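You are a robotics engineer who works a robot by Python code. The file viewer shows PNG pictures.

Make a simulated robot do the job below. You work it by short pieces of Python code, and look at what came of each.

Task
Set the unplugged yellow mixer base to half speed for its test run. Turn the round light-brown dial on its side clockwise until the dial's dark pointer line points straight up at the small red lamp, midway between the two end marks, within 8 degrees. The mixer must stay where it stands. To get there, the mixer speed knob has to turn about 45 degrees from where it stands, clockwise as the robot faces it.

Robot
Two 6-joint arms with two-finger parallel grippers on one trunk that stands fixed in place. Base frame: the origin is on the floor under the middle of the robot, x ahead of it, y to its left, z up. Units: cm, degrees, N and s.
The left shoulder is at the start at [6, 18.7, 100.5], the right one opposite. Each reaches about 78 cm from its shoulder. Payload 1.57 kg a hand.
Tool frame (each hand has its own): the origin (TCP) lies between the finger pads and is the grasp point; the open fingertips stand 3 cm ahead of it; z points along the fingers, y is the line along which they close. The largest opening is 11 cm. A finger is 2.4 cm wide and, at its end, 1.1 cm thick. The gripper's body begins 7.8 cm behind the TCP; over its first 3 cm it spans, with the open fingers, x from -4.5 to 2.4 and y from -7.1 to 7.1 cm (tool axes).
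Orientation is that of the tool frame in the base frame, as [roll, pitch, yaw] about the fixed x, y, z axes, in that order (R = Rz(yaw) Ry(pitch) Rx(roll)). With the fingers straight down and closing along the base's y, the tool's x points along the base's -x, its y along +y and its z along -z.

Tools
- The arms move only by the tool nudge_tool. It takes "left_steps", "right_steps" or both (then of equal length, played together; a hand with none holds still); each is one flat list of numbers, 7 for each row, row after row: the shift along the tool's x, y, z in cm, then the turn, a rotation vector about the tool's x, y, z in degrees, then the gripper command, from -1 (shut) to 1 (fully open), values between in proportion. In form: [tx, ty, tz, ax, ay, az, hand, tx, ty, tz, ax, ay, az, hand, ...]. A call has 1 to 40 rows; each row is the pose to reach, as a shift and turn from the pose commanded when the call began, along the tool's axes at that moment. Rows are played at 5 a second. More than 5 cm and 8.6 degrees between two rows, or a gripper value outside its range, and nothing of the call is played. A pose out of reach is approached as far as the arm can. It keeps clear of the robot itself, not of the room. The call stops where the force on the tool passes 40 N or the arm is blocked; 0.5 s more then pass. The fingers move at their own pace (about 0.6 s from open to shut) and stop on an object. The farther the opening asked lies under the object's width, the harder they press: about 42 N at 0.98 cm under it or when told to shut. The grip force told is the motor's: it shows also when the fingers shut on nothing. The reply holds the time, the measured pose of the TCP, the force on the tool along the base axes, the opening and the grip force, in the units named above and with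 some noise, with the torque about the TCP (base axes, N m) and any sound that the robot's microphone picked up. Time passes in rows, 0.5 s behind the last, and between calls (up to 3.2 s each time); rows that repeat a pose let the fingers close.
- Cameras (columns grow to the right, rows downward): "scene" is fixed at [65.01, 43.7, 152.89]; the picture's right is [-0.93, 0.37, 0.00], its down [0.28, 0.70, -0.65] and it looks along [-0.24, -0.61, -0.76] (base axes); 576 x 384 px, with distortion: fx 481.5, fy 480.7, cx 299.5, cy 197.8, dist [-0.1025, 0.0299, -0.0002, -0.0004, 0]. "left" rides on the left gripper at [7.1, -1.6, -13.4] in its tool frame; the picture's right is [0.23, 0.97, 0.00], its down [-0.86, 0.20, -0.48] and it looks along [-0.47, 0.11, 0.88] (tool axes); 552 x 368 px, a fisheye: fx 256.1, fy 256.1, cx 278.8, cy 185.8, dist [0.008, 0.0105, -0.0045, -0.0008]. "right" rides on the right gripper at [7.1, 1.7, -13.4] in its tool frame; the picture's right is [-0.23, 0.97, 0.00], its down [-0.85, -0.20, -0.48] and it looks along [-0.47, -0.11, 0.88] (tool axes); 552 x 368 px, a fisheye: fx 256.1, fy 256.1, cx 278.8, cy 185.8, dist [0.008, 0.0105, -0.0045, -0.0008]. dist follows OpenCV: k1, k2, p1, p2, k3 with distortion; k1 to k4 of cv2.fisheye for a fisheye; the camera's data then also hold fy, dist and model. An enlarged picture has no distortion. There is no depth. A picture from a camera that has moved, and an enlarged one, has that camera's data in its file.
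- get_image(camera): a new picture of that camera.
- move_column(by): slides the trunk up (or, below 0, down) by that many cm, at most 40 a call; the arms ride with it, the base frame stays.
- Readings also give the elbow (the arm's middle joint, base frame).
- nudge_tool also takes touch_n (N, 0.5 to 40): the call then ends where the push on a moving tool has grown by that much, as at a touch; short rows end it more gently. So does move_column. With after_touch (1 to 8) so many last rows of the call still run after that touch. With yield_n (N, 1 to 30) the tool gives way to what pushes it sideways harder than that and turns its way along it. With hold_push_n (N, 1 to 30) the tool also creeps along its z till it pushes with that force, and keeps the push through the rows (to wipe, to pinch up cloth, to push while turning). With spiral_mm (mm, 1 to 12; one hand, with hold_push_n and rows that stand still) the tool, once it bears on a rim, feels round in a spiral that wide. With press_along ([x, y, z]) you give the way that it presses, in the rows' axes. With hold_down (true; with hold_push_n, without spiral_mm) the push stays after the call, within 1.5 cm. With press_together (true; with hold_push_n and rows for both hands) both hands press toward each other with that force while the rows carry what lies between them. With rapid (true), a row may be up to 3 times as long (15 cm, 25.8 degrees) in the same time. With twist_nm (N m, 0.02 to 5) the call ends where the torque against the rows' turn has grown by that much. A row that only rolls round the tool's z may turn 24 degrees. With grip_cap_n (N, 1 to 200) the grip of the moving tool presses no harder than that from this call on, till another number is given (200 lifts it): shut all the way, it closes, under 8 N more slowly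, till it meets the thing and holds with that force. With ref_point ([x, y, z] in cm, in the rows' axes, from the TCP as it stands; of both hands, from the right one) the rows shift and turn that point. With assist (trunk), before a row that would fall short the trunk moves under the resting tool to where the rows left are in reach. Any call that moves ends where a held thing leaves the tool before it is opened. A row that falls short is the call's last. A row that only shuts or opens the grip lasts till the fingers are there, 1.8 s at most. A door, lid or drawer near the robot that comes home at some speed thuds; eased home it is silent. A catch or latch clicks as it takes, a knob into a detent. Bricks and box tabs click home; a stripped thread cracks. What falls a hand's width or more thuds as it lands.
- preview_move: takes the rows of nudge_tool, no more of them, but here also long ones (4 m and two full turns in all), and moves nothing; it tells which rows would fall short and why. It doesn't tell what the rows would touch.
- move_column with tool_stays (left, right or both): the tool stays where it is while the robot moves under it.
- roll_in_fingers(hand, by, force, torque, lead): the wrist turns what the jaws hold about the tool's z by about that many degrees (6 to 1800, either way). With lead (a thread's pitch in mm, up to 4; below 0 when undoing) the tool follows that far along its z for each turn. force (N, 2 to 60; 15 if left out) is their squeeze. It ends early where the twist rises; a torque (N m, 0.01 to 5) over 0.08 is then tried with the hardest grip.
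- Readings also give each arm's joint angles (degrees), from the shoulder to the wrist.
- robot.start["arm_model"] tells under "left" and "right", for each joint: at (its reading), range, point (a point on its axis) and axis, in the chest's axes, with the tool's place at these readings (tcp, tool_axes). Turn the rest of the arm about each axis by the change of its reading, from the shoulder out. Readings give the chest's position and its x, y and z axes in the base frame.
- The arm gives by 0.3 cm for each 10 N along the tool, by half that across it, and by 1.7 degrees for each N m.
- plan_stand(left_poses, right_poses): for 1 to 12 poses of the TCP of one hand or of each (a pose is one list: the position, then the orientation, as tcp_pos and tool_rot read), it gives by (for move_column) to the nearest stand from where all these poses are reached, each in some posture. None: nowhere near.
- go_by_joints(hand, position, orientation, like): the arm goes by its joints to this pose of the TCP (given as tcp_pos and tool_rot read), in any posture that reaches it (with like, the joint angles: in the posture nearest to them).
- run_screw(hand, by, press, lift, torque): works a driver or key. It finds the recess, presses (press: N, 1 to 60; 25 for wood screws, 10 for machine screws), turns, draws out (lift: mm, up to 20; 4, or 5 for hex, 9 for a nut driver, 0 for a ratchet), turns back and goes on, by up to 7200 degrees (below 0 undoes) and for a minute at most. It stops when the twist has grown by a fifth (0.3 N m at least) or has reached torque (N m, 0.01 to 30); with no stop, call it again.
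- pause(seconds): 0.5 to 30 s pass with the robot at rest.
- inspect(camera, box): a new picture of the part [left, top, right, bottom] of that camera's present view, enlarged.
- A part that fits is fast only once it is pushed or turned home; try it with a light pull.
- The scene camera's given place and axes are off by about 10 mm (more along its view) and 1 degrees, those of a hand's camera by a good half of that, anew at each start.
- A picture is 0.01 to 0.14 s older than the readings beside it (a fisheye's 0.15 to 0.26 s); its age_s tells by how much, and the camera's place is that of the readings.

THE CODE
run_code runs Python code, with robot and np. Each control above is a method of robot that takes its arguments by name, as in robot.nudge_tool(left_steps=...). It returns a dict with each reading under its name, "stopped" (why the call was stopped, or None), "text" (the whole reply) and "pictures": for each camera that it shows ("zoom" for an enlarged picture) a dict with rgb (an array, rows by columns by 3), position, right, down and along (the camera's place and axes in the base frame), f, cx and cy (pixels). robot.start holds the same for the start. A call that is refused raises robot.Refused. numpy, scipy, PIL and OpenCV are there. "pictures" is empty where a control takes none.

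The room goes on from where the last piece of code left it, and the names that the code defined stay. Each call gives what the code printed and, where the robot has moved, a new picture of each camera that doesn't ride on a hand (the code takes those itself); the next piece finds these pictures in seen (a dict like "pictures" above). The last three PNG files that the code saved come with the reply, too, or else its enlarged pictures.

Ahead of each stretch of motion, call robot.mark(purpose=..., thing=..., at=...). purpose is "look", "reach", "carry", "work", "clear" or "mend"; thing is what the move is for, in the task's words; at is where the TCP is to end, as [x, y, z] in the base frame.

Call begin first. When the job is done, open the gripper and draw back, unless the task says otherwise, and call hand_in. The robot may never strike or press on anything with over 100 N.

Request:
begin()

```text
The code runs in /workdir/runs/start0.
time_s: 0.0
left_tcp_pos: [44.11, 23.94, 112.47]
left_tool_rot: [-180.0, 0.0, 180.0]
left_wrist_force: [-0.4, 0.3, -0.8]
left_torque: [0.01, 0.01, -0.01]
left_grip_width: 11.0
left_finger_force: 0.2
left_joint angles: [8.0, 27.9, 0.0, 39.5, 0.0, 112.5, -8.0]
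left_elbow: [22.39, 21.05, 124.01]
right_tcp_pos: [47.52, -14.34, 110.05]
right_tool_rot: [-180.0, -0.2, 180.0]
right_wrist_force: [-0.6, -0.2, -0.4]
right_torque: [0.02, -0.01, 0.02]
right_grip_width: 11.0
right_finger_force: 0.0
right_joint angles: [-6.2, 37.3, 0.0, 28.7, 0.0, 113.9, 6.2]
right_elbow: [25.67, -16.65, 121.2]
trunk travel left (down, up): [-53.3, 45.7]
chest position: [0.18, -0.02, 100.46]
chest axes: [[1.0, -0.0004, -0.0016], [0.0004, 1.0, -0.0003], [0.0016, 0.0003, 1.0]]
at 0 s; pictures: scene
```

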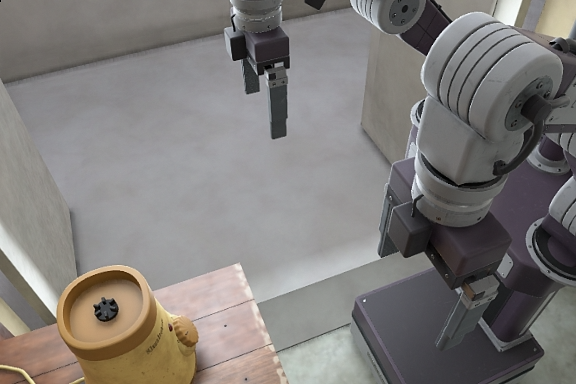

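```python
from PIL import Image
print(robot.start.keys())
print(robot.start['arm_model'])
def sv(p,name,s=1):
    im=Image.fromarray(p['rgb'])
    if s!=1: im=im.resize((int(im.width*s),int(im.height*s)),Image.LANCZOS)
    im.save(name)
def info(p): return {k:v for k,v in p.items() if k!='rgb'}
r=robot.inspect(camera='scene',box=[30,244,240,384]); z0=r['pictures']['zoom']; sv(z0,'z0.png'); print(info(z0), z0['rgb'].shape)
r=robot.get_image(camera='left'); L0=r['pictures']['left']; sv(L0,'L0.png',2); print(info(L0))
r=robot.get_image(camera='right'); R0=r['pictures']['right']; sv(R0,'R0.png',2); print(info(R0))
```

```text
dict_keys(['stopped', 'text', 'time_s', 'left_tcp_pos', 'left_tool_rot', 'left_wrist_force', 'left_torque', 'left_grip_width', 'left_finger_force', 'left_joint angles', 'left_elbow', 'right_tcp_pos', 'right_tool_rot', 'right_wrist_force', 'right_torque', 'right_grip_width', 'right_finger_force', 'right_joint angles', 'right_elbow', 'trunk travel left (down, up)', 'chest position', 'chest axes', 'pictures', 'arm_model'])
{'left': {'at': [8.04, 27.88, 0.0, 39.51, 0.04, 112.52, -8.03], 'range': [[-129.0, 129.0], [-18.0, 155.0], [0.0, 0.0], [2.0, 147.0], [-164.0, 164.0], [-55.0, 115.0], [-172.0, 172.0]], 'point': [[5.86, 18.71, -9.95], [5.84, 18.71, 0.05], [9.8, 19.27, 7.63], [21.95, 20.98, 23.77], [28.02, 21.84, 29.95], [43.63, 24.04, 36.55], [43.66, 24.04, 29.55]], 'axis': [[-0.0016, -0.0003, 1.0], [-0.1398, 0.9902, 0.0], [0.0, 0.0, 0.0], [-0.1398, 0.9902, 0.0], [-0.9134, -0.1289, -0.386], [-0.1395, 0.9902, -0.0006], [-0.0033, 0.0001, 1.0]], 'slides': [False, False, False, False, False, False, False], 'tcp': [43.71, 24.04, 12.25], 'tool_axes': [[-1.0, 0.0002, -0.0033], [0.0002, 1.0, -0.0001], [0.0033, -0.0001, -1.0]]}, 'right': {'at': [-6.19, 37.29, 0.0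, 28.74, -0.01, 113.94, 6.21], 'range': [[-129.0, 129.0], [-18.0, 155.0], [0.0, 0.0], [2.0, 147.0], [-164.0, 164.0], [-55.0, 115.0], [-172.0, 172.0]], 'point': [[5.86, -18.76, -9.96], [5.84, -18.76, 0.04], [10.99, -18.21, 6.86], [25.66, -16.62, 20.78], [31.6, -15.97, 27.1], [47.12, -14.29, 34.07], [47.13, -14.29, 27.07]], 'axis': [[0.0016, 0.0003, -1.0], [-0.1078, 0.9942, 0.0001], [0.0, 0.0, 0.0], [-0.1078, 0.9942, 0.0001], [0.9078, 0.0984, 0.4077], [-0.1078, 0.9942, 0.0], [0.0021, 0.0002, -1.0]], 'slides': [False, False, False, False, False, False, False], 'tcp': [47.17, -14.29, 9.77], 'tool_axes': [[-1.0, 0.0004, -0.0021], [0.0004, 1.0, 0.0002], [0.0021, 0.0002, -1.0]]}}
{'position': array([ 65.01,  43.7 , 152.89]), 'right': array([-0.9282,  0.372 ,  0.    ]), 'down': array([ 0.282 ,  0.7037, -0.6521]), 'along': array([-0.2426, -0.6053, -0.7581]), 'f': 1242.6, 'cx': 728.5, 'cy': -119.7, 'age_s': 0.028} (384, 576, 3)
{'position': array([ 36.75,  22.36, 125.98]), 'right': array([-0.2273,  0.9738, -0.0011]), 'down': array([0.8555, 0.2002, 0.4775]), 'along': array([ 0.4652,  0.1076, -0.8786]), 'f': 256.1, 'cx': 278.8, 'cy': 185.8, 'fy': 256.1, 'dist': array([ 0.008 ,  0.0105, -0.0045, -0.0008]), 'model': 'fisheye', 'age_s': 0.171}
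{'position': array([ 40.31, -12.62, 123.48]), 'right': array([2.272e-01, 9.739e-01, 7.000e-04]), 'down': array([ 0.8549, -0.1997,  0.4788]), 'along': array([ 0.4664, -0.1082, -0.878 ]), 'f': 256.1, 'cx': 278.8, 'cy': 185.8, 'fy': 256.1, 'dist': array([ 0.008 ,  0.0105, -0.0045, -0.0008]), 'model': 'fisheye', 'age_s': 0.166}
at 0 s; pictures: z0.png, L0.png, R0.png
```

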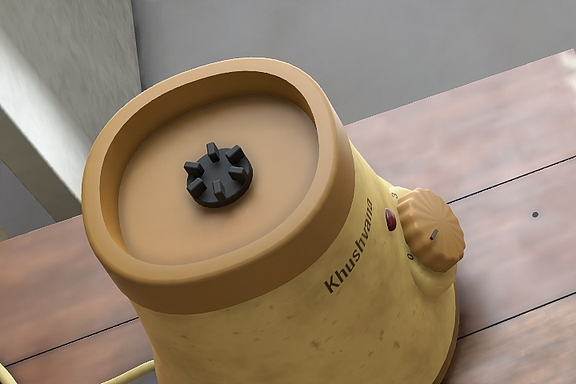

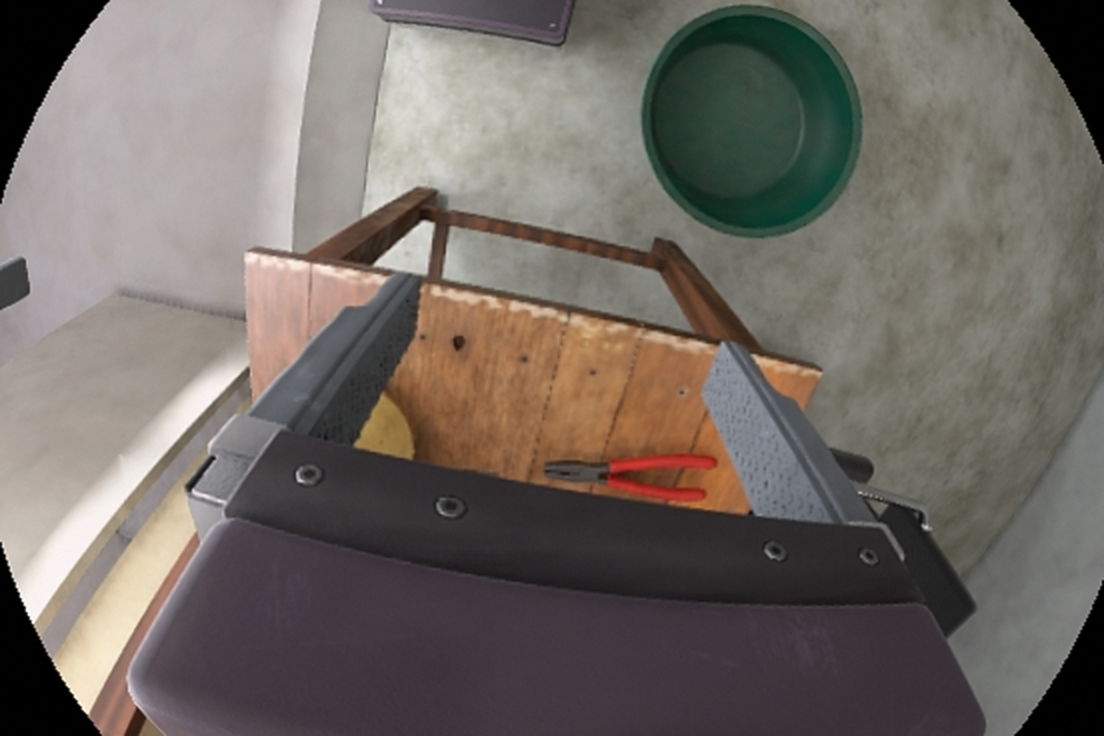

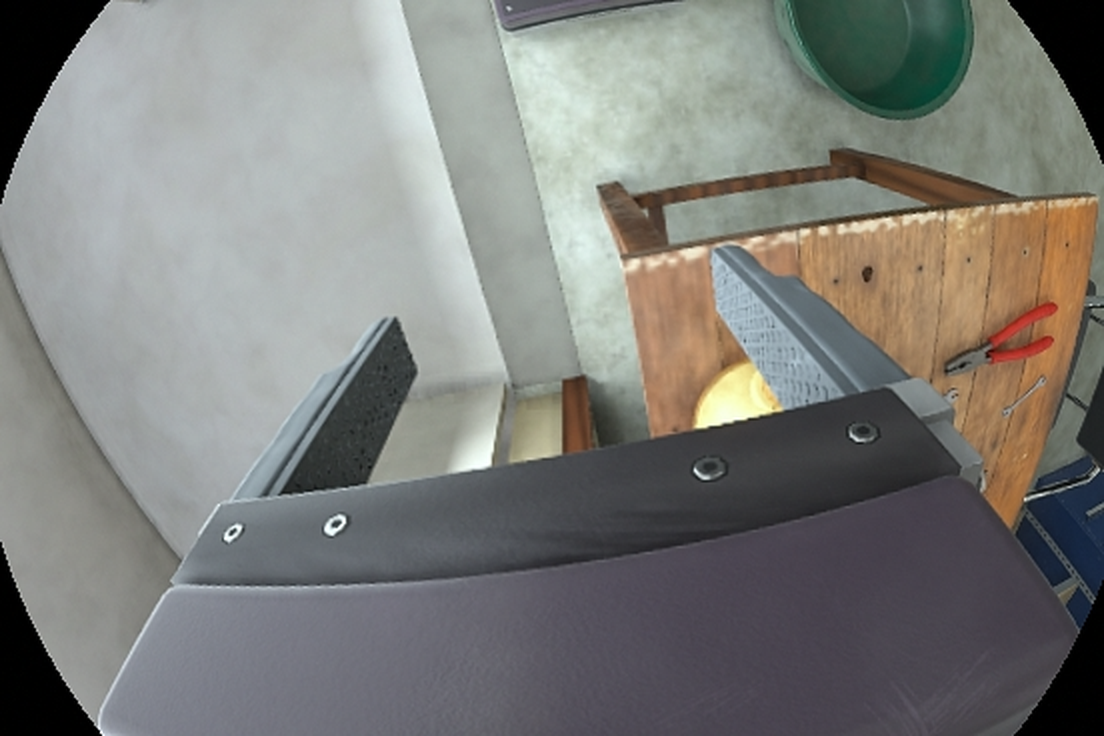

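```python
import cv2
from scipy.spatial.transform import Rotation as Rot
S0=robot.start['pictures']['scene']; print(info(S0))
def ray(p,u,v):
    f=p['f']; fy=p.get('fy',f)
    K=np.array([[f,0,p['cx']],[0,fy,p['cy']],[0,0,1.]])
    pt=np.array([[[u,v]]],float)
    if p.get('model')=='fisheye': x,y=cv2.fisheye.undistortPoints(pt,K,np.array(p['dist'],float))[0,0]
    elif 'dist' in p: x,y=cv2.undistortPoints(pt,K,np.array(p['dist'],float))[0,0]
    else: x,y=(u-p['cx'])/f,(v-p['cy'])/fy
    d=x*np.array(p['right'])+y*np.array(p['down'])+np.array(p['along'])
    return np.array(p['position'],float),d/np.linalg.norm(d)
def proj(p,X):
    d=np.array(X,float)-p['position']; c=np.array([d@p['right'],d@p['down'],d@p['along']])
    f=p['f']; fy=p.get('fy',f)
    K=np.array([[f,0,p['cx']],[0,fy,p['cy']],[0,0,1.]])
    if p.get('model')=='fisheye': return cv2.fisheye.projectPoints(c.reshape(1,1,3),np.zeros(3),np.zeros(3),K,np.array(p['dist'],float))[0][0,0]
    return cv2.projectPoints(c.reshape(1,1,3),np.zeros(3),np.zeros(3),K,np.array(p.get('dist',np.zeros(5)),float))[0][0,0]
def tri(rays):
    A=np.zeros((3,3));b=np.zeros(3)
    for o,d in rays:
        M=np.eye(3)-np.outer(d,d);A+=M;b+=M@o
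    X=np.linalg.solve(A,b)
    return X,[float(np.linalg.norm(np.cross(X-o,d))) for o,d in rays]
def atz(r,z):
    o,d=r; return o+d*(z-o[2])/d[2]
print(tri([ray(S0,239.5,263.5),ray(L0,246/2,252/2),ray(R0,623/2,260/2)]))
print(tri([ray(L0,822/2,373/2),ray(R0,1097/2,197/2)]))
print(tri([ray(L0,458.5/2,342/2),ray(R0,867/2,273/2)]))
r=robot.inspect(camera='scene',box=[136,298,232,362]); z1=r['pictures']['zoom']; sv(z1,'z1.png',2); print(info(z1))
```

```text
{'position': array([ 65.01,  43.7 , 152.89]), 'right': array([-0.9282,  0.372 ,  0.    ]), 'down': array([ 0.282 ,  0.7037, -0.6521]), 'along': array([-0.2426, -0.6053, -0.7581]), 'f': 481.5, 'cx': 299.5, 'cy': 197.8, 'fy': 480.7, 'dist': array([-0.1025,  0.0299, -0.0002, -0.0004,  0.    ]), 'model': 'radial', 'age_s': 0.028}
(array([56.54230284, -9.4742702 , 73.44787377]), [0.9576125155398418, 1.2090535023939013, 0.6643499978947401])
(array([55.50685856, 59.03911693, 77.05600965]), [0.13856684347970072, 0.13856684347969764])
(array([61.66109655, 17.11268085, 76.06852622]), [0.35970198680694854, 0.35970198680697296])
{'position': array([ 65.01,  43.7 , 152.89]), 'right': array([-0.9282,  0.372 ,  0.    ]), 'down': array([ 0.282 ,  0.7037, -0.6521]), 'along': array([-0.2426, -0.6053, -0.7581]), 'f': 2747.4, 'cx': 958.9, 'cy': -576.6, 'age_s': 0.028}
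at 0 s; pictures: z1.png
```

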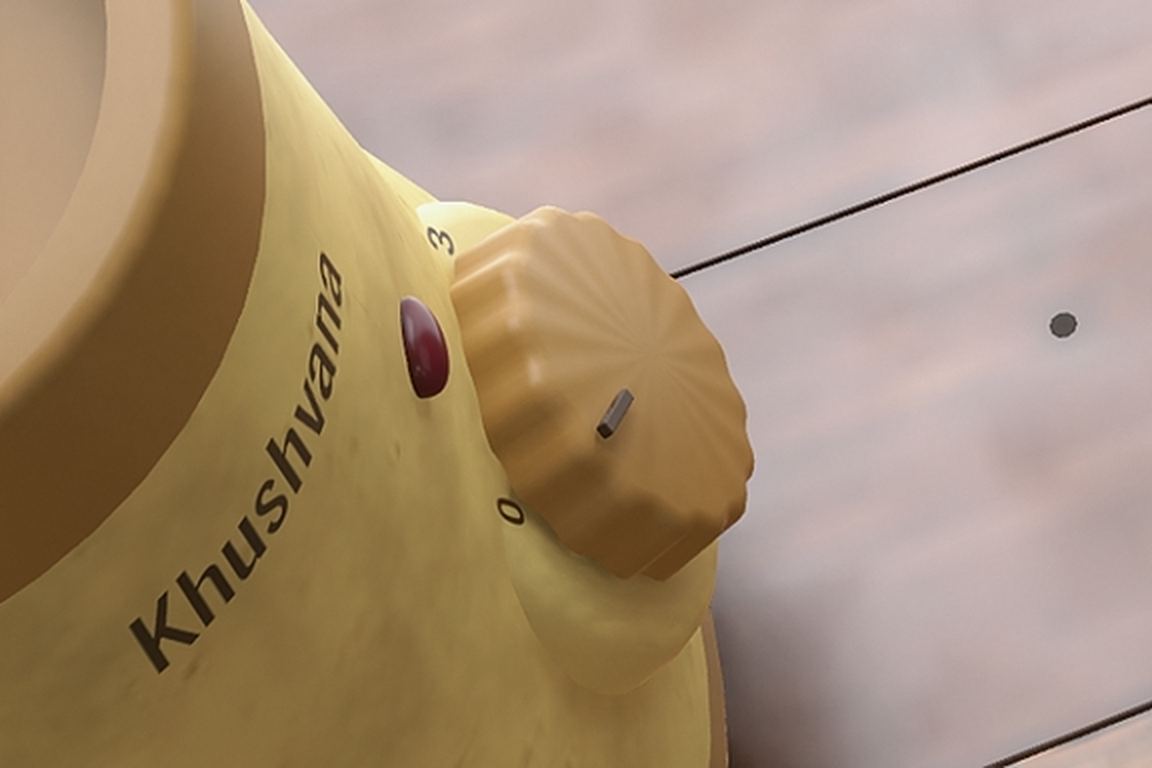

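```python
for z in [80,83,86,89,92]:
    print(z,'centre',atz(ray(z1,648/2,355/2),z).round(1),'lamp',atz(ray(z1,425/2,347/2),z).round(1),'0',atz(ray(z1,511/2,511/2),z).round(1),'3',atz(ray(z1,441/2,241/2),z).round(1))
for z in [90,93,96,99,102]:
    print(z,'coupler',atz(ray(z0,218,175),z).round(1), [atz(ray(z0,*q),z).round(1) for q in [(82,190),(345,160),(250,58),(185,288)]])
for q in [(695,420),(712,385),(745,360)]: print('R',atz(ray(R0,q[0]/2,q[1]/2),76.5).round(1))
for q in [(414,455),(405,420),(385,393)]: print('L',atz(ray(L0,q[0]/2,q[1]/2),76.5).round(1))
for q in [(458,310),(458,340),(445,380)]: print('S',atz(ray(z0,q[0],q[1]),76.5).round(1))
r=robot.inspect(camera='right',box=[320,150,440,230]); sv(r['pictures']['zoom'],'a.png',1.5)
r=robot.inspect(camera='left',box=[140,170,260,250]); sv(r['pictures']['zoom'],'b.png',1.5)
```

```text
80 centre [68.8  5.  80. ] lamp [71.7  3.7 80. ] 0 [71.1  6.5 80. ] 3 [71.2  2.1 80. ]
83 centre [68.7  6.5 83. ] lamp [71.5  5.3 83. ] 0 [70.9  8.1 83. ] 3 [70.9  3.8 83. ]
86 centre [68.5  8.1 86. ] lamp [71.2  7.  86. ] 0 [70.6  9.6 86. ] 3 [70.7  5.6 86. ]
89 centre [68.4  9.7 89. ] lamp [70.9  8.6 89. ] 0 [70.4 11.1 89. ] 3 [70.4  7.3 89. ]
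92 centre [68.2 11.3 92. ] lamp [70.6 10.3 92. ] 0 [70.1 12.6 92. ] 3 [70.2  9.  92. ]
90 coupler [79.2  3.  90. ] [array([86.2,  1.1, 90. ]), array([72.5,  4.7, 90. ]), array([76.5, -4.2, 90. ]), array([81.6,  8.9, 90. ])]
93 coupler [78.5  4.9 93. ] [array([85.2,  3.1, 93. ]), array([72.1,  6.5, 93. ]), array([75.9, -1.9, 93. ]), array([80.8, 10.6, 93. ])]
96 coupler [77.8  6.8 96. ] [array([84.2,  5.2, 96. ]), array([71.8,  8.4, 96. ]), array([75.4,  0.4, 96. ]), array([80. , 12.3, 96. ])]
99 coupler [77.1  8.8 99. ] [array([83.2,  7.2, 99. ]), array([71.4, 10.2, 99. ]), array([74.8,  2.7, 99. ]), array([79.2, 13.9, 99. ])]
102 coupler [ 76.5  10.7 102. ] [array([ 82.2,   9.2, 102. ]), array([ 71. ,  12.1, 102. ]), array([ 74.3,   5. , 102. ]), array([ 78.4,  15.6, 102. ])]
R [74.9 -4.7 76.5]
R [70.7 -2.4 76.5]
R [68.5  1.6 76.5]
L [78.6 13.6 76.5]
L [73.6 12.1 76.5]
L [70.3  9.4 76.5]
S [69.4  9.3 76.5]
S [69.9 11.1 76.5]
S [71.2 13.2 76.5]
at 0 s; pictures: a.png, b.png
```

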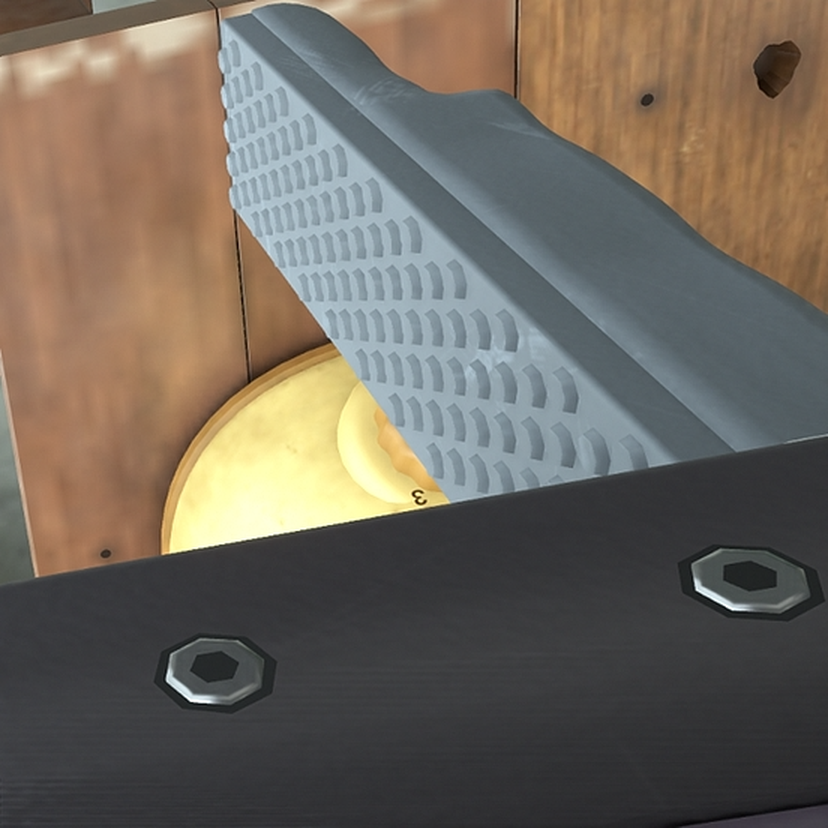

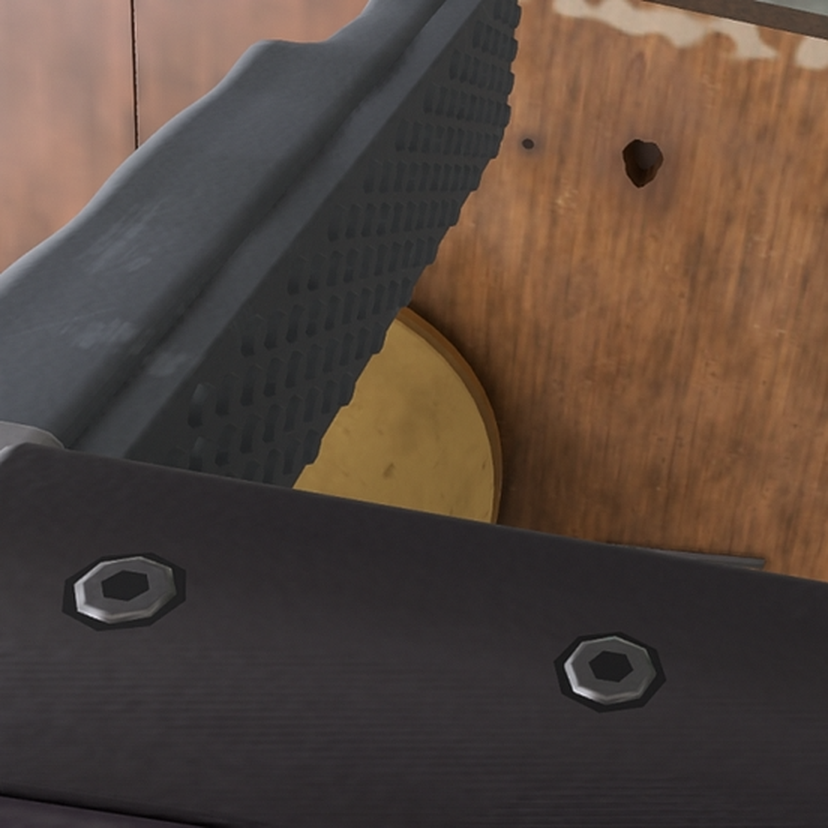

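```python
r=robot.inspect(camera='right',box=[320,150,440,230]); za=r['pictures']['zoom']; print(info(za), za['rgb'].shape)
print(tri([ray(za,419/1.5,497/1.5),ray(z1,441/2,241/2)]))
r=robot.inspect(camera='left',box=[140,170,260,250]); zb=r['pictures']['zoom']
print(tri([ray(za,776/1.5,68/1.5),ray(zb,643/1.5,162/1.5)]))
print(tri([ray(za,646/1.5,100/1.5),ray(zb,527/1.5,144/1.5)]))
pts=[atz(ray(za,u/1.5,v/1.5),76.5) for u,v in [(162,545),(172,478),(205,425),(250,380),(328,345)]]+[atz(ray(zb,u/1.5,v/1.5),76.5) for u,v in [(408,307),(460,355),(490,405),(501,460),(497,520)]]
P=np.array(pts)[:,:2]; print(P.round(1))
A=np.c_[2*P,np.ones(len(P))]; s=np.linalg.lstsq(A,(P**2).sum(1),rcond=None)[0]; print(s[:2],np.sqrt(s[2]+s[0]**2+s[1]**2))
```

```text
{'position': array([ 40.31, -12.62, 123.48]), 'right': array([2.272e-01, 9.739e-01, 7.000e-04]), 'down': array([ 0.8549, -0.1997,  0.4788]), 'along': array([ 0.4664, -0.1082, -0.878 ]), 'f': 968.1, 'cx': -157.3, 'cy': 256.9, 'age_s': 0.166} (552, 552, 3)
(array([71.26826287,  3.06122743, 82.03724366]), [0.3068558493613058, 0.30685584936129334])
(array([61.86195493, 17.21779803, 75.94913283]), [0.33004322791041896, 0.3300432279104206])
(array([62.07271843, 13.07417077, 75.91927035]), [0.3681089295227144, 0.3681089295227345])
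[[75.8 -4.8]
 [72.7 -4.2]
 [70.7 -2.7]
 [69.1 -1. ]
 [68.3  1.9]
 [69.9  9.5]
 [71.7 11.6]
 [73.7 12.9]
 [76.3 13.6]
 [79.3 13.7]]
[77.47218595  4.16148826] 9.507413424843495
at 0 s; pictures: 008_zoom.png, 009_zoom.png
```

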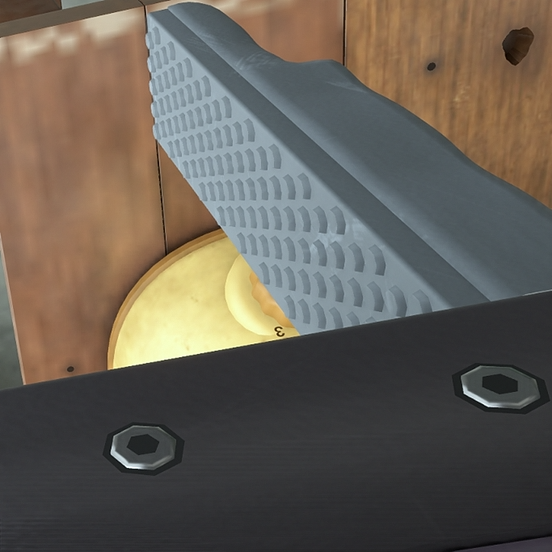

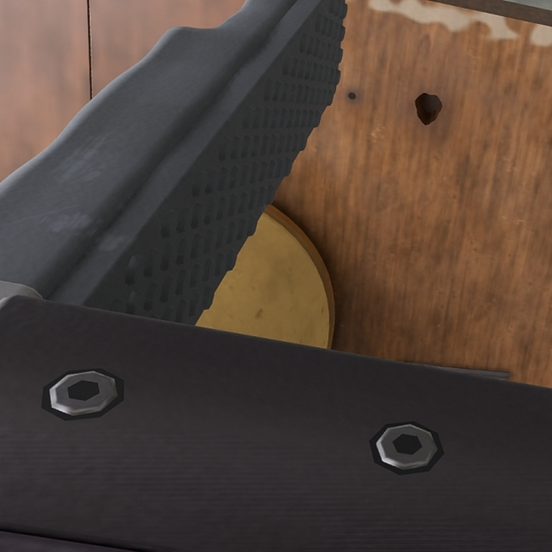

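```python
r=robot.inspect(camera='scene',box=[158,310,218,350]); z2=r['pictures']['zoom']; print(info(z2))
im=z2['rgb'].astype(float); g=cv2.createCLAHE(4,(4,4)).apply(cv2.cvtColor(z2['rgb'],cv2.COLOR_RGB2GRAY))
sv(z2,'z2.png',2); Image.fromarray(g).resize((1152,768),Image.LANCZOS).save('z2g.png')
r=robot.inspect(camera='scene',box=[370,170,520,360]); sv(r['pictures']['zoom'],'hand.png',2)
```

```text
{'position': array([ 65.01,  43.7 , 152.89]), 'right': array([-0.9282,  0.372 ,  0.    ]), 'down': array([ 0.282 ,  0.7037, -0.6521]), 'along': array([-0.2426, -0.6053, -0.7581]), 'f': 4405.1, 'cx': 1323.3, 'cy': -1037.5, 'age_s': 0.028}
at 0 s; pictures: z2.png, z2g.png, hand.png
```

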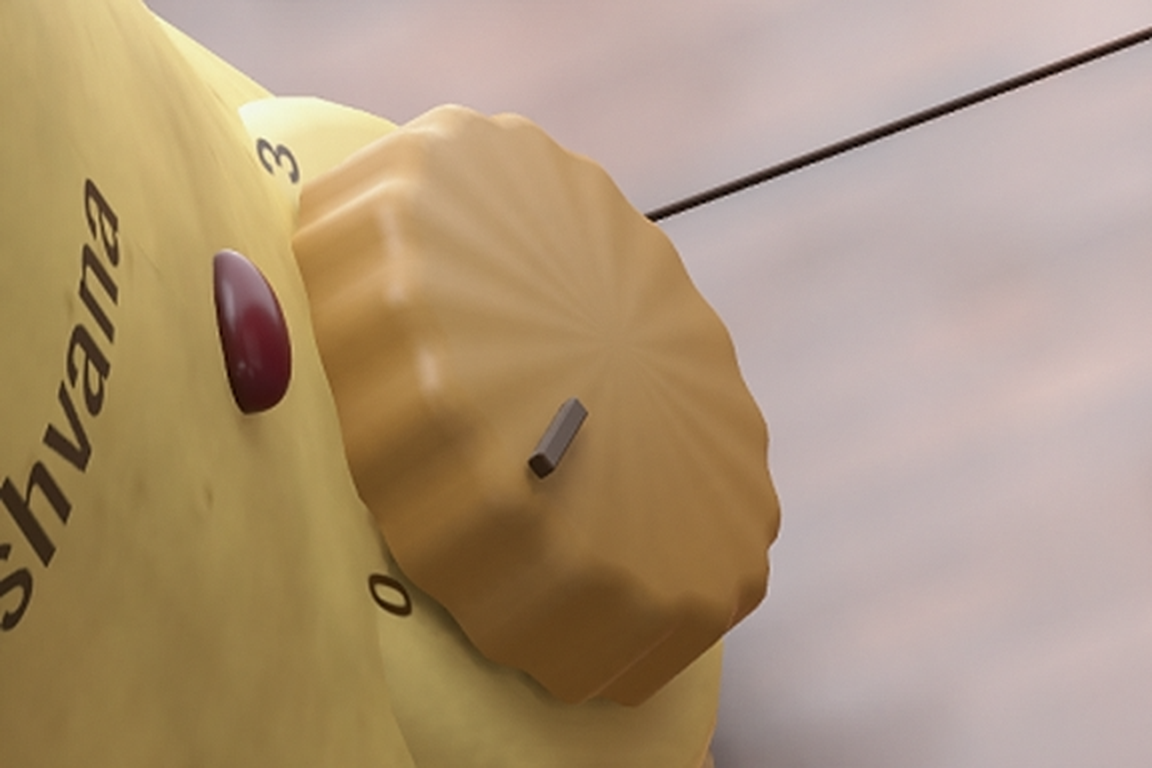

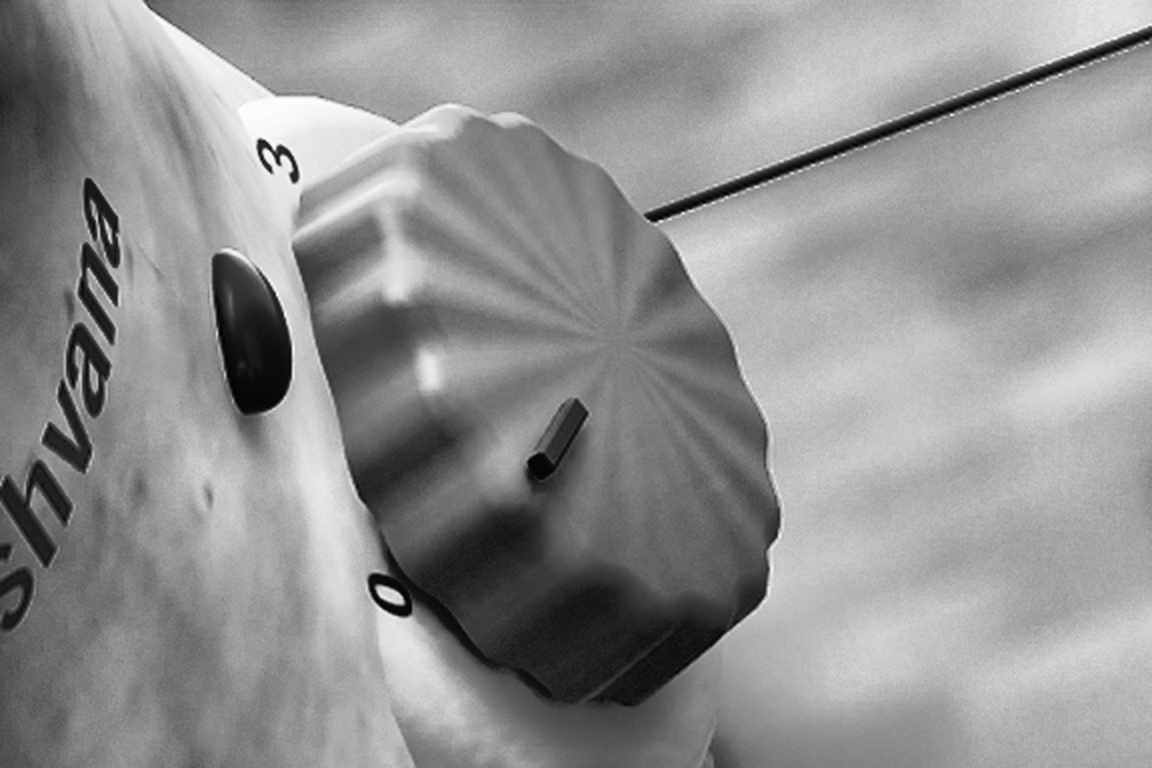

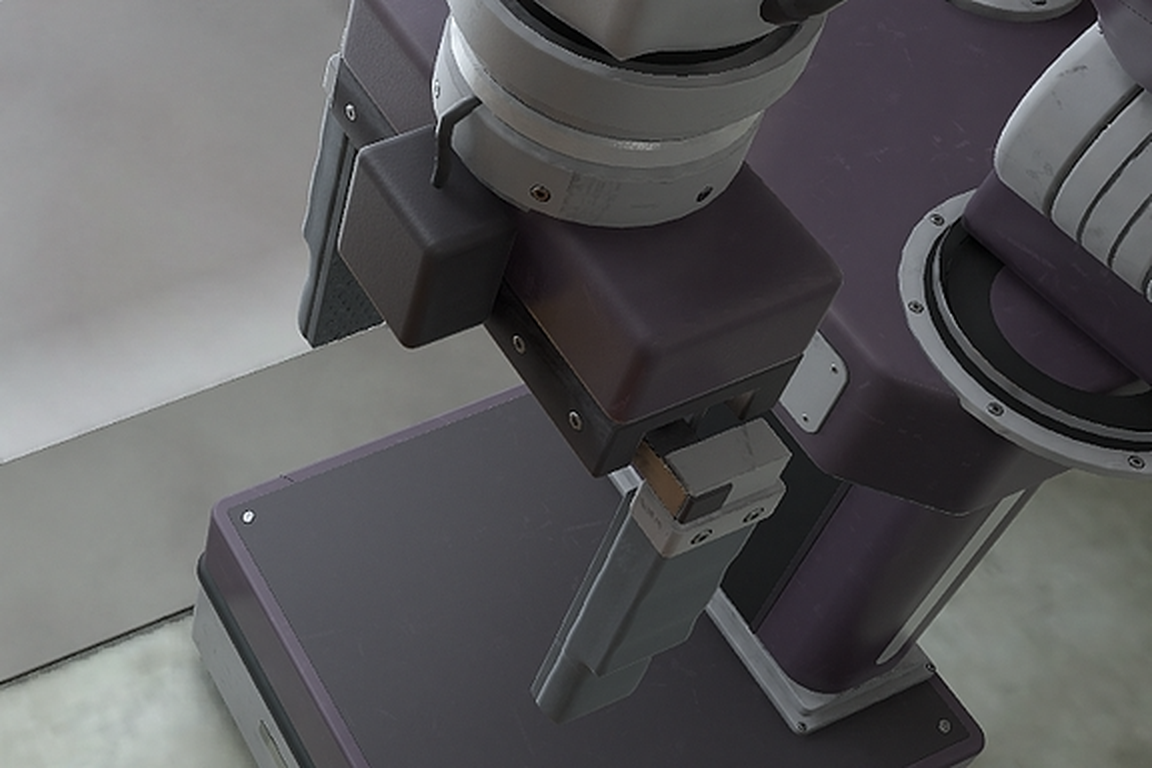

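```python
from scipy.optimize import least_squares
cr=np.array([(520,505),(440,405),(393,292),(392,190),(440,125),(510,118),(592,165),(665,235),(728,325),(768,430),(778,520),(760,590),(695,610),(610,578)])/2
def frame(a,t):
    a,t=np.radians([a,t]); n=np.array([-np.cos(t)*np.cos(a),np.cos(t)*np.sin(a),np.sin(t)])
    up=np.array([0,0,1.])-n*n[2]; up/=np.linalg.norm(up); rt=np.cross(-n,up)
    return n,up,rt   # rt: right as one faces the dial
def res(x):
    n,up,rt=frame(x[2],x[3]); c=np.array([x[0],x[1],81.])
    return np.concatenate([proj(z2,c+x[4]*(np.cos(th)*up+np.sin(th)*rt))-q for q,th in zip(cr,np.radians(x[5]+np.arange(14)*360/14))])
s=least_squares(res,[68.8,5.5,9,20,2.6,-45]); print(s.x,np.abs(s.fun).mean())
def Rof(rpy): return Rot.from_euler('xyz',rpy,degrees=True)
def toolR(a,t,roll):
    n,up,rt=frame(a,t); z=-n; x=-up; y=np.cross(z,x)
    return Rot.from_matrix(np.c_[x,y,z])*Rot.from_rotvec([0,0,np.radians(roll)])
def rows(p0,R0_,poses):
    out=[]
    for p,R,g in poses:
        out+=list(R0_.inv().apply(np.array(p)-p0))+list((R0_.inv()*R).as_rotvec(degrees=True))+[g]
    return [float(v) for v in out]
p0=np.array(robot.start['left_tcp_pos']); Q0=Rof(robot.start['left_tool_rot'])
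a,t=s.x[2:4]; C=np.array([s.x[0],s.x[1],81.]); n,up,rt=frame(a,t)
for tt in [t,t+10]:
  for back in [12,8,1.3]:
    print(tt,back,robot.preview_move(left_steps=rows(p0,Q0,[(C+frame(a,tt)[0]*back,toolR(a,tt,-22),0.5)]))['text'])
```

```text
[ 68.96997447   5.60218499  -1.17166239  31.16051132   2.40359607
 -46.67765342] 2.5259053749087417
31.160511316033574 12 left hand would fall short: row 1 (row 1: joint 6 at its end (1 is at the shoulder); short by 3.1 cm and 6.0 degrees; another posture of the arm reaches the last pose; with assist the robot looks for a place from which the rows are in reach)
31.160511316033574 8 left hand would fall short: row 1 (row 1: joint 6 at its end (1 is at the shoulder); short by 3.3 cm and 6.0 degrees; another posture of the arm reaches the last pose; with assist the robot looks for a place from which the rows are in reach)
31.160511316033574 1.3 left hand would fall short: row 1 (row 1: joint 6 at its end (1 is at the shoulder); short by 1.2 cm and 2.0 degrees; another posture of the arm reaches the last pose; with assist the robot looks for a place from which the rows are in reach)
41.16051131603358 12 every row is in reach
41.16051131603358 8 every row is in reach
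41.16051131603358 1.3 every row is in reach
at 0 s; pictures: scene
```

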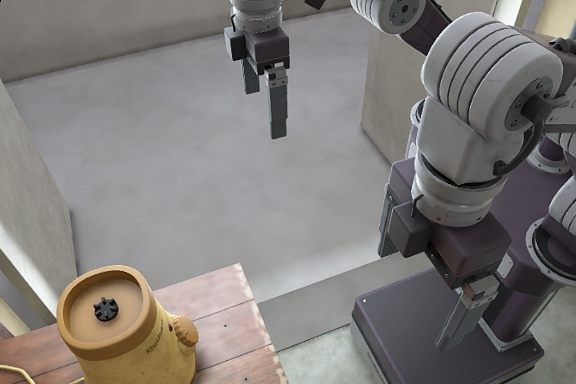

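```python
M=robot.start['arm_model']['left']
def fk(q):
    R=Rot.identity(); T=np.zeros(3)
    for i in range(7):
        ax=np.array(M['axis'][i]); 
        if not ax.any(): continue
        pt=np.array(M['point'][i]); Ri=Rot.from_rotvec(ax/np.linalg.norm(ax)*np.radians(q[i]-M['at'][i]))
        T=T+R.apply(pt-Ri.apply(pt)); R=R*Ri
    return R.apply(M['tcp'])+T, R*Rot.from_matrix(np.array(M['tool_axes']).T)
def ik(p,Q,ch,q0=None):
    def f(q):
        P,R=fk(q); return np.r_[P+ch-p,(R.inv()*Q).as_rotvec()*30,q[2]]
    s=least_squares(f,q0 if q0 is not None else [-15,40,0,100,20,-30,-20]); return s.x.round(0),round(s.cost,3)
ch=np.array(robot.start['chest position'])
for dz in [0,-10,-15,-20,-25]:
  for tt in [25,31]:
    for back,roll in [(12,-22),(1.3,-22),(1.3,23)]:
        print(dz,tt,back,roll,ik(C+frame(0,tt)[0]*back,toolR(0,tt,roll),ch+[0,0,dz]))
poses=[list(C+frame(0,tt)[0]*b)+list(toolR(0,tt,ro).as_euler('xyz',degrees=True)) for tt in (25,31) for b,ro in [(12,-22),(1.3,-22),(1.3,23)]]
print(robot.plan_stand(left_poses=[[float(v) for v in p] for p in poses])['text'])
```

```text
0 25 12 -22 (array([-24.,  43.,   0., 119.,  29., -49.,  13.]), np.float64(0.0))
0 25 1.3 -22 (array([-18.,  60.,  -0.,  90.,  28., -37.,   7.]), np.float64(0.0))
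0 25 1.3 23 (array([-18.,  60.,   0.,  90.,  28., -37., -38.]), np.float64(0.0))
0 31 12 -22 (array([-22.,  39.,  -0., 115.,  34., -36.,   5.]), np.float64(0.0))
0 31 1.3 -22 (array([-18.,  58.,   0.,  87.,  35., -27.,  -0.]), np.float64(0.0))
0 31 1.3 23 (array([-18.,  58.,  -0.,  87.,  35., -27., -45.]), np.float64(0.0))
-10 25 12 -22 (array([-24.,  26.,  -0., 119.,  40., -34.,  -2.]), np.float64(0.0))
-10 25 1.3 -22 (array([-18.,  45.,   0.,  93.,  38., -27.,  -5.]), np.float64(0.0))
-10 25 1.3 23 (array([-18.,  45.,  -0.,  93.,  38., -27., -50.]), np.float64(0.0))
-10 31 12 -22 (array([-22.,  24.,  -0., 112.,  57., -23., -21.]), np.float64(0.0))
-10 31 1.3 -22 (array([-18.,  44.,  -0.,  88.,  56., -18., -24.]), np.float64(0.0))
-10 31 1.3 23 (array([-18.,  44.,   0.,  88.,  57., -18., -69.]), np.float64(0.0))
-15 25 12 -22 (array([-24.,  19.,  -0., 115.,  53., -27., -17.]), np.float64(0.0))
-15 25 1.3 -22 (array([-18.,  39.,   0.,  92.,  50., -22., -18.]), np.float64(0.0))
-15 25 1.3 23 (array([-18.,  39.,  -0.,  92.,  50., -22., -63.]), np.float64(0.0))
-15 31 12 -22 (array([-22.,  18.,   0., 108.,  82., -19., -48.]), np.float64(0.0))
-15 31 1.3 -22 (array([-18.,  39.,   0.,  86.,  81., -15., -50.]), np.float64(0.0))
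-15 31 1.3 23 (array([-18.,  39.,  -0.,  86.,  81., -15., -95.]), np.float64(0.0))
-20 25 12 -22 (array([-24.,  14.,  -0., 110.,  73., -22., -40.]), np.float64(0.0))
-20 25 1.3 -22 (array([-18.,  34.,  -0.,  88.,  71., -17., -40.]), np.float64(0.0))
-20 25 1.3 23 (array([-18.,  34.,  -0.,  88.,  71., -17., -85.]), np.float64(0.0))
-20 31 12 -22 (array([-22.,  14.,  -0., 101., 112., -20., -79.]), np.float64(0.0))
-20 31 1.3 -22 (array([-18.,  35.,  -0.,  81., 113., -16., -82.]), np.float64(0.0))
-20 31 1.3 23 (array([ -18.,   35.,    0.,   81.,  113.,  -16., -127.]), np.float64(0.0))
-25 25 12 -22 (array([-24.,  10.,   0., 103., 100., -22., -69.]), np.float64(0.0))
-25 25 1.3 -22 (array([-18.,  31.,   0.,  82., 102., -17., -72.]), np.float64(0.0))
-25 25 1.3 23 (array([ -18.,   31.,    0.,   82.,  102.,  -17., -117.]), np.float64(0.0))
-25 31 12 -22 (array([ -22.,   12.,   -0.,   92.,  133.,  -26., -102.]), np.float64(0.0))
-25 31 1.3 -22 (array([-18.,  32.,  -0.,  74., -44.,  22.,  73.]), np.float64(0.0))
-25 31 1.3 23 (array([ -18.,   32.,    0.,   74.,  136.,  -22., -152.]), np.float64(0.0))
by: 0.0
at 0 s; pictures: scene
```

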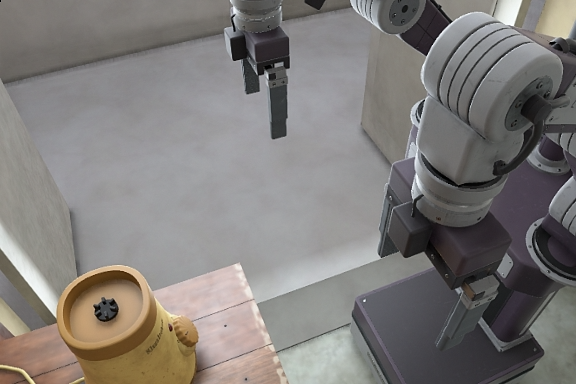

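```python
a,t=1.,30.; n,up,rt=frame(a,t); C=np.array([69.0,5.3,81.])
Ppre=C+n*10; Qpre=toolR(a,t,-20.5)
def ikx(p,Q,ch,q0):
    def f(q):
        P,R=fk(q); return np.r_[P+ch-p,(R.inv()*Q).as_rotvec()*30,q[2]]
    return least_squares(f,q0).x
qa=ikx(p0,Q0,ch,M['at']); qb=ikx(Ppre,Qpre,ch,[-15,40,0,100,20,-30,-20]); print(qa.round(),qb.round())
N=20; path=[]
for i in range(1,N+1):
    s_=i/N; s_=s_*s_*(3-2*s_); q=qa+(qb-qa)*s_; P,R=fk(q); path.append((P+ch,R,1-0.6*s_)); print((P+ch).round(1),R.apply([0,0,1]).round(2),q.round())
print(max(np.linalg.norm(path[i][0]-path[i-1][0]) for i in range(1,N)),max(np.degrees((path[i][1].inv()*path[i-1][1]).magnitude()) for i in range(1,N)))
print(robot.preview_move(left_steps=rows(p0,Q0,path))['text'])
```

```text
[  8.  28.  -0.  39.   0. 113.  -8.] [-21.  43.   0. 112.  30. -36.   6.]
[ 44.5  23.8 112.2] [ 0.01 -0.   -1.  ] [  8.  29.  -0.  40.   0. 111.  -8.]
[ 45.6  23.2 111.4] [ 0.03 -0.01 -1.  ] [  7.  29.  -0.  41.   1. 108.  -7.]
[ 47.3  22.3 110.2] [ 0.07 -0.02 -1.  ] [  6.  29.  -0.  44.   2. 103.  -7.]
[ 49.5  21.  108.6] [ 0.12 -0.04 -0.99] [ 5. 30. -0. 47.  3. 97. -6.]
[ 51.9  19.4 106.8] [ 0.17 -0.07 -0.98] [ 3. 31. -0. 50.  5. 89. -6.]
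[ 54.3  17.3 104.7] [ 0.24 -0.1  -0.97] [ 2. 32. -0. 55.  6. 80. -5.]
[ 56.7  15.  102.4] [ 0.3  -0.14 -0.94] [-0. 32. -0. 60.  8. 71. -4.]
[ 58.8  12.6 100.2] [ 0.37 -0.17 -0.91] [-2. 33. -0. 65. 11. 60. -3.]
[60.5 10.3 97.9] [ 0.44 -0.2  -0.88] [-4. 34. -0. 70. 13. 49. -2.]
[61.9  8.3 95.7] [ 0.5  -0.22 -0.84] [-7. 36. -0. 75. 15. 38. -1.]
[62.8  6.6 93.7] [ 0.57 -0.22 -0.79] [-9. 37. -0. 81. 17. 27.  0.]
[63.3  5.4 91.8] [ 0.63 -0.21 -0.75] [-11.  38.  -0.  86.  19.  16.   1.]
[63.4  4.6 90.1] [ 0.68 -0.19 -0.71] [-13.  39.  -0.  91.  22.   5.   2.]
[63.1  4.3 88.8] [ 0.73 -0.16 -0.66] [-15.  40.  -0.  96.  24.  -4.   3.]
[62.7  4.3 87.7] [ 0.77 -0.13 -0.62] [-17.  40.  -0. 100.  25. -13.   4.]
[62.   4.5 86.9] [ 0.81 -0.09 -0.58] [-18.  41.  -0. 104.  27. -21.   5.]
[61.4  4.8 86.5] [ 0.83 -0.06 -0.55] [-19.  42.  -0. 107.  28. -27.   5.]
[60.9  5.1 86.2] [ 0.85 -0.04 -0.52] [-20.  42.  -0. 110.  29. -32.   6.]
[60.5  5.4 86. ] [ 0.86 -0.02 -0.51] [-21.  42.   0. 111.  30. -35.   6.]
[60.3  5.5 86. ] [ 0.87 -0.02 -0.5 ] [-21.  43.   0. 112.  30. -36.   6.]
3.9623139570316854 4.941723785779833
every row is in reach
at 0 s; pictures: scene
```

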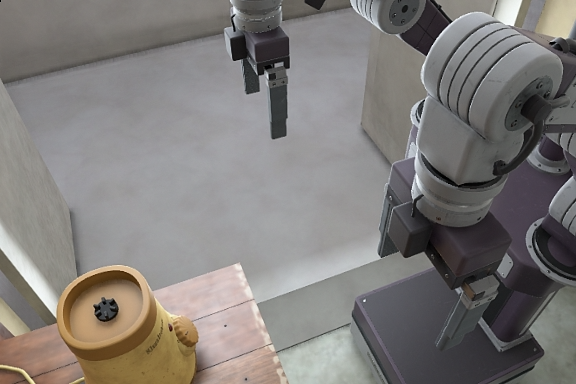

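```python
path=[]; qq=qa.copy(); N=18
mid=(p0+Ppre)/2+np.array([-1.,-3.,-1.])
for i in range(1,N+1):
    s_=i/N; s_=s_*s_*(3-2*s_); q=qa+(qb-qa)*s_
    P=(1-s_)**2*p0+2*s_*(1-s_)*mid+s_**2*Ppre
    def f(x):
        q[[0,1,3]]=x; return fk(q)[0]+ch-P
    q[[0,1,3]]=least_squares(f,q[[0,1,3]].copy()).x
    R=fk(q)[1]; path.append((P,R,1-0.6*s_)); print(P.round(1),R.apply([0,0,1]).round(2),q.round())
mx=max(np.degrees((path[i][1].inv()*path[i-1][1]).magnitude()) for i in range(1,N)); print(mx)
st=rows(p0,Q0,path); tx=robot.preview_move(left_steps=st)['text']; print(tx)
if 'every row is in reach' in tx and mx<8.5:
    robot.mark(purpose='reach',thing='mixer speed dial',at=[float(v) for v in Ppre])
    r1=robot.nudge_tool(left_steps=st); print(r1['text'])
    L1=robot.get_image(camera='left')['pictures']['left']; sv(L1,'L1.png',2); print(info(L1), proj(L1,C))
```

```text
[ 44.2  23.7 112.2] [ 0. -0. -1.] [  8.  28.  -0.  41.   0. 111.  -8.]
[ 44.6  23.1 111.5] [ 0.02 -0.01 -1.  ] [  7.  26.  -0.  45.   1. 107.  -7.]
[ 45.2  22.2 110.4] [ 0.05 -0.03 -1.  ] [  6.  24.  -0.  52.   2. 101.  -7.]
[ 45.9  20.9 108.9] [ 0.09 -0.06 -0.99] [ 6. 21. -0. 60.  4. 94. -6.]
[ 46.9  19.5 107.2] [ 0.15 -0.09 -0.98] [ 5. 19. -0. 69.  6. 84. -5.]
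[ 47.9  18.  105.2] [ 0.22 -0.12 -0.97] [ 3. 16. -0. 77.  8. 74. -4.]
[ 49.1  16.4 103.1] [ 0.3  -0.15 -0.94] [ 2. 15. -0. 86. 10. 62. -3.]
[ 50.4  14.8 100.9] [ 0.38 -0.17 -0.91] [ 0. 14. -0. 94. 13. 50. -2.]
[51.7 13.2 98.7] [ 0.46 -0.18 -0.87] [ -2.  14.  -0. 100.  15.  38.  -1.]
[53.1 11.7 96.6] [ 0.54 -0.17 -0.83] [ -5.  16.  -0. 106.  18.  26.   0.]
[54.4 10.3 94.4] [ 0.6  -0.16 -0.78] [ -8.  19.  -0. 110.  20.  14.   1.]
[55.7  9.1 92.5] [ 0.67 -0.14 -0.73] [-11.  22.  -0. 113.  22.   2.   2.]
[57.   8.  90.7] [ 0.72 -0.11 -0.68] [-13.  27.  -0. 114.  24.  -8.   3.]
[58.1  7.1 89.1] [ 0.77 -0.08 -0.63] [-16.  31.  -0. 114.  26. -18.   4.]
[59.   6.4 87.8] [ 0.81 -0.06 -0.58] [-18.  36.  -0. 114.  28. -25.   5.]
[59.7  5.9 86.8] [ 0.84 -0.03 -0.54] [-20.  39.  -0. 113.  29. -31.   6.]
[60.2  5.6 86.2] [ 0.86 -0.02 -0.51] [-21.  42.   0. 112.  30. -35.   6.]
[60.3  5.5 86. ] [ 0.87 -0.02 -0.5 ] [-21.  43.   0. 112.  30. -36.   6.]
5.520226334639713
every row is in reach
time_s: 4.8
left_tcp_pos: [60.16, 5.65, 85.98]
left_tool_rot: [-148.7, 54.0, -144.1]
left_wrist_force: [-0.5, 0.4, 0.8]
left_torque: [-0.02, -0.01, -0.01]
left_grip_width: 7.9
left_finger_force: 0.0
left_joint angles: [-21.0, 41.6, 0.0, 112.8, 29.5, -36.6, 6.5]
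left_elbow: [26.22, 11.25, 119.5]
right_tcp_pos: [47.56, -14.35, 110.03]
right_tool_rot: [-180.0, -0.2, 180.0]
right_wrist_force: [-0.4, -0.8, -0.6]
right_torque: [0.02, -0.01, 0.02]
right_grip_width: 11.0
right_finger_force: 0.0
right_joint angles: [-6.2, 37.6, 0.0, 28.2, 0.0, 114.2, 6.3]
right_elbow: [25.93, -16.57, 121.02]
left joints allow a turn about the tool's z of: [180.0, -160.0]
trunk travel left (down, up): [-53.3, 45.7]
chest position: [0.19, 0.03, 100.43]
chest axes: [[1.0, 0.0, -0.0017], [0.0, 1.0, 0.0003], [0.0017, -0.0003, 1.0]]
{'position': array([45.45,  1.9 , 87.56]), 'right': array([-0.2632,  0.8355, -0.4823]), 'down': array([-0.0385,  0.4905,  0.8706]), 'along': array([ 0.9639,  0.2477, -0.0969]), 'f': 256.1, 'cx': 278.8, 'cy': 185.8, 'fy': 256.1, 'dist': array([ 0.008 ,  0.0105, -0.0045, -0.0008]), 'model': 'fisheye', 'age_s': 0.176} [276.77481165 134.06441831]
at 5 s; pictures: scene, L1.png
```

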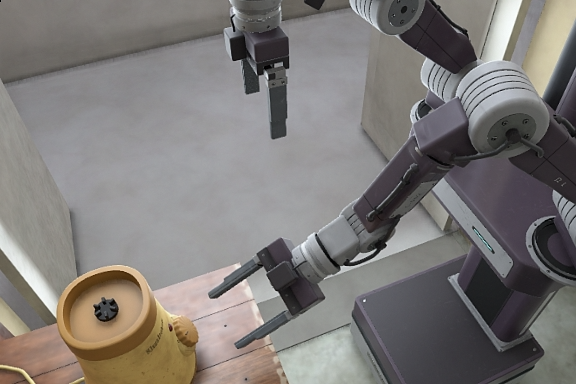

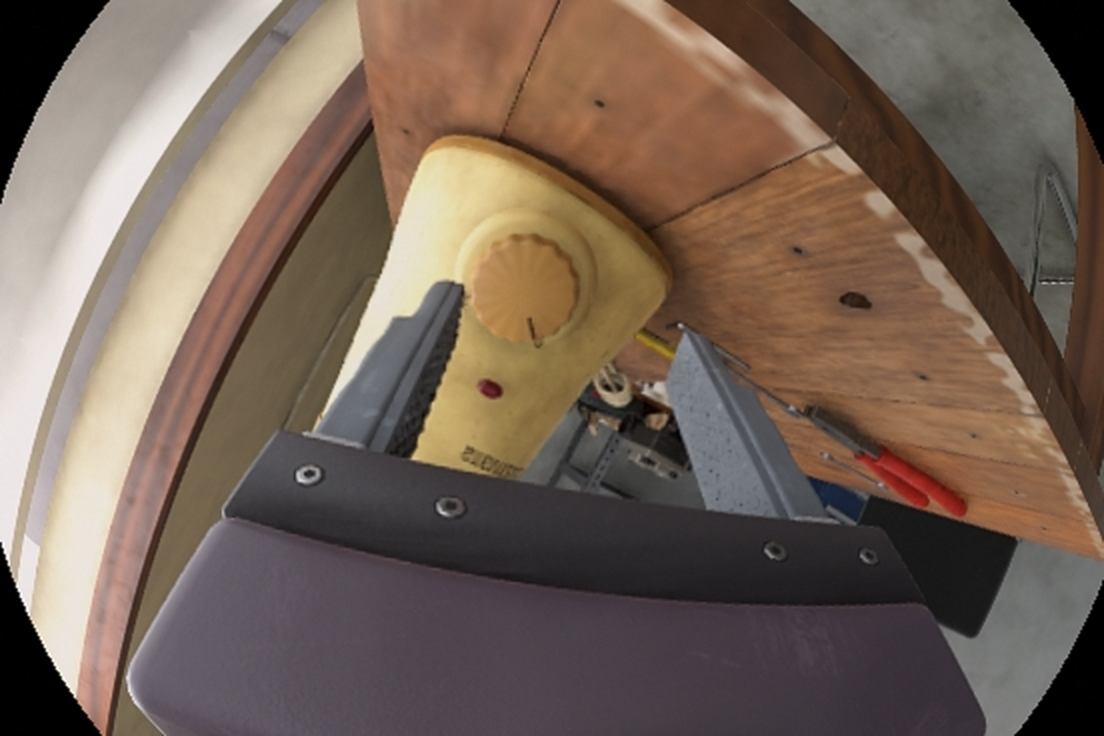

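```python
zl=robot.inspect(camera='left',box=[205,95,320,210])['pictures']['zoom']; sv(zl,'zl.png',2); print(info(zl),zl['rgb'].shape)
zf=robot.inspect(camera='left',box=[190,90,380,280])['pictures']['zoom']; sv(zf,'zf.png',2); print(info(zf))
zs=robot.inspect(camera='scene',box=[150,270,285,360])['pictures']['zoom']; sv(zs,'zs.png',2); print(info(zs))
p1=np.array(r1['left_tcp_pos']); Q1=Rof(r1['left_tool_rot'])
for y in (-3.95,3.95):
    for x in (-1.2,1.2):
        X=p1+Q1.apply([x,y,3]); print(x,y,X.round(2),(proj(zf,X)*2).round(),(proj(zs,X)*2).round())
```

```text
{'position': array([45.45,  1.9 , 87.56]), 'right': array([-0.2632,  0.8355, -0.4823]), 'down': array([-0.0385,  0.4905,  0.8706]), 'along': array([ 0.9639,  0.2477, -0.0969]), 'f': 1153.6, 'cx': 356.4, 'cy': 439.4, 'age_s': 0.176} (552, 552, 3)
{'position': array([45.45,  1.9 , 87.56]), 'right': array([-0.2632,  0.8355, -0.4823]), 'down': array([-0.0385,  0.4905,  0.8706]), 'along': array([ 0.9639,  0.2477, -0.0969]), 'f': 672.1, 'cx': 256.1, 'cy': 278.3, 'age_s': 0.176}
{'position': array([ 65.01,  43.7 , 152.89]), 'right': array([-0.9282,  0.372 ,  0.    ]), 'down': array([ 0.282 ,  0.7037, -0.6521]), 'along': array([-0.2426, -0.6053, -0.7581]), 'f': 1977.6, 'cx': 631.3, 'cy': -297.7, 'age_s': 0.032}
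-1.2 -3.95 [63.96  2.31 86.65] [207. 459.] [507. 126.]
1.2 -3.95 [62.82  1.48 84.71] [230. 290.] [567. 123.]
-1.2 3.95 [62.69  9.72 84.24] [769. 577.] [696. 497.]
1.2 3.95 [61.55  8.9  82.3 ] [826. 423.] [752. 483.]
at 5 s; pictures: zl.png, zf.png, zs.png
```

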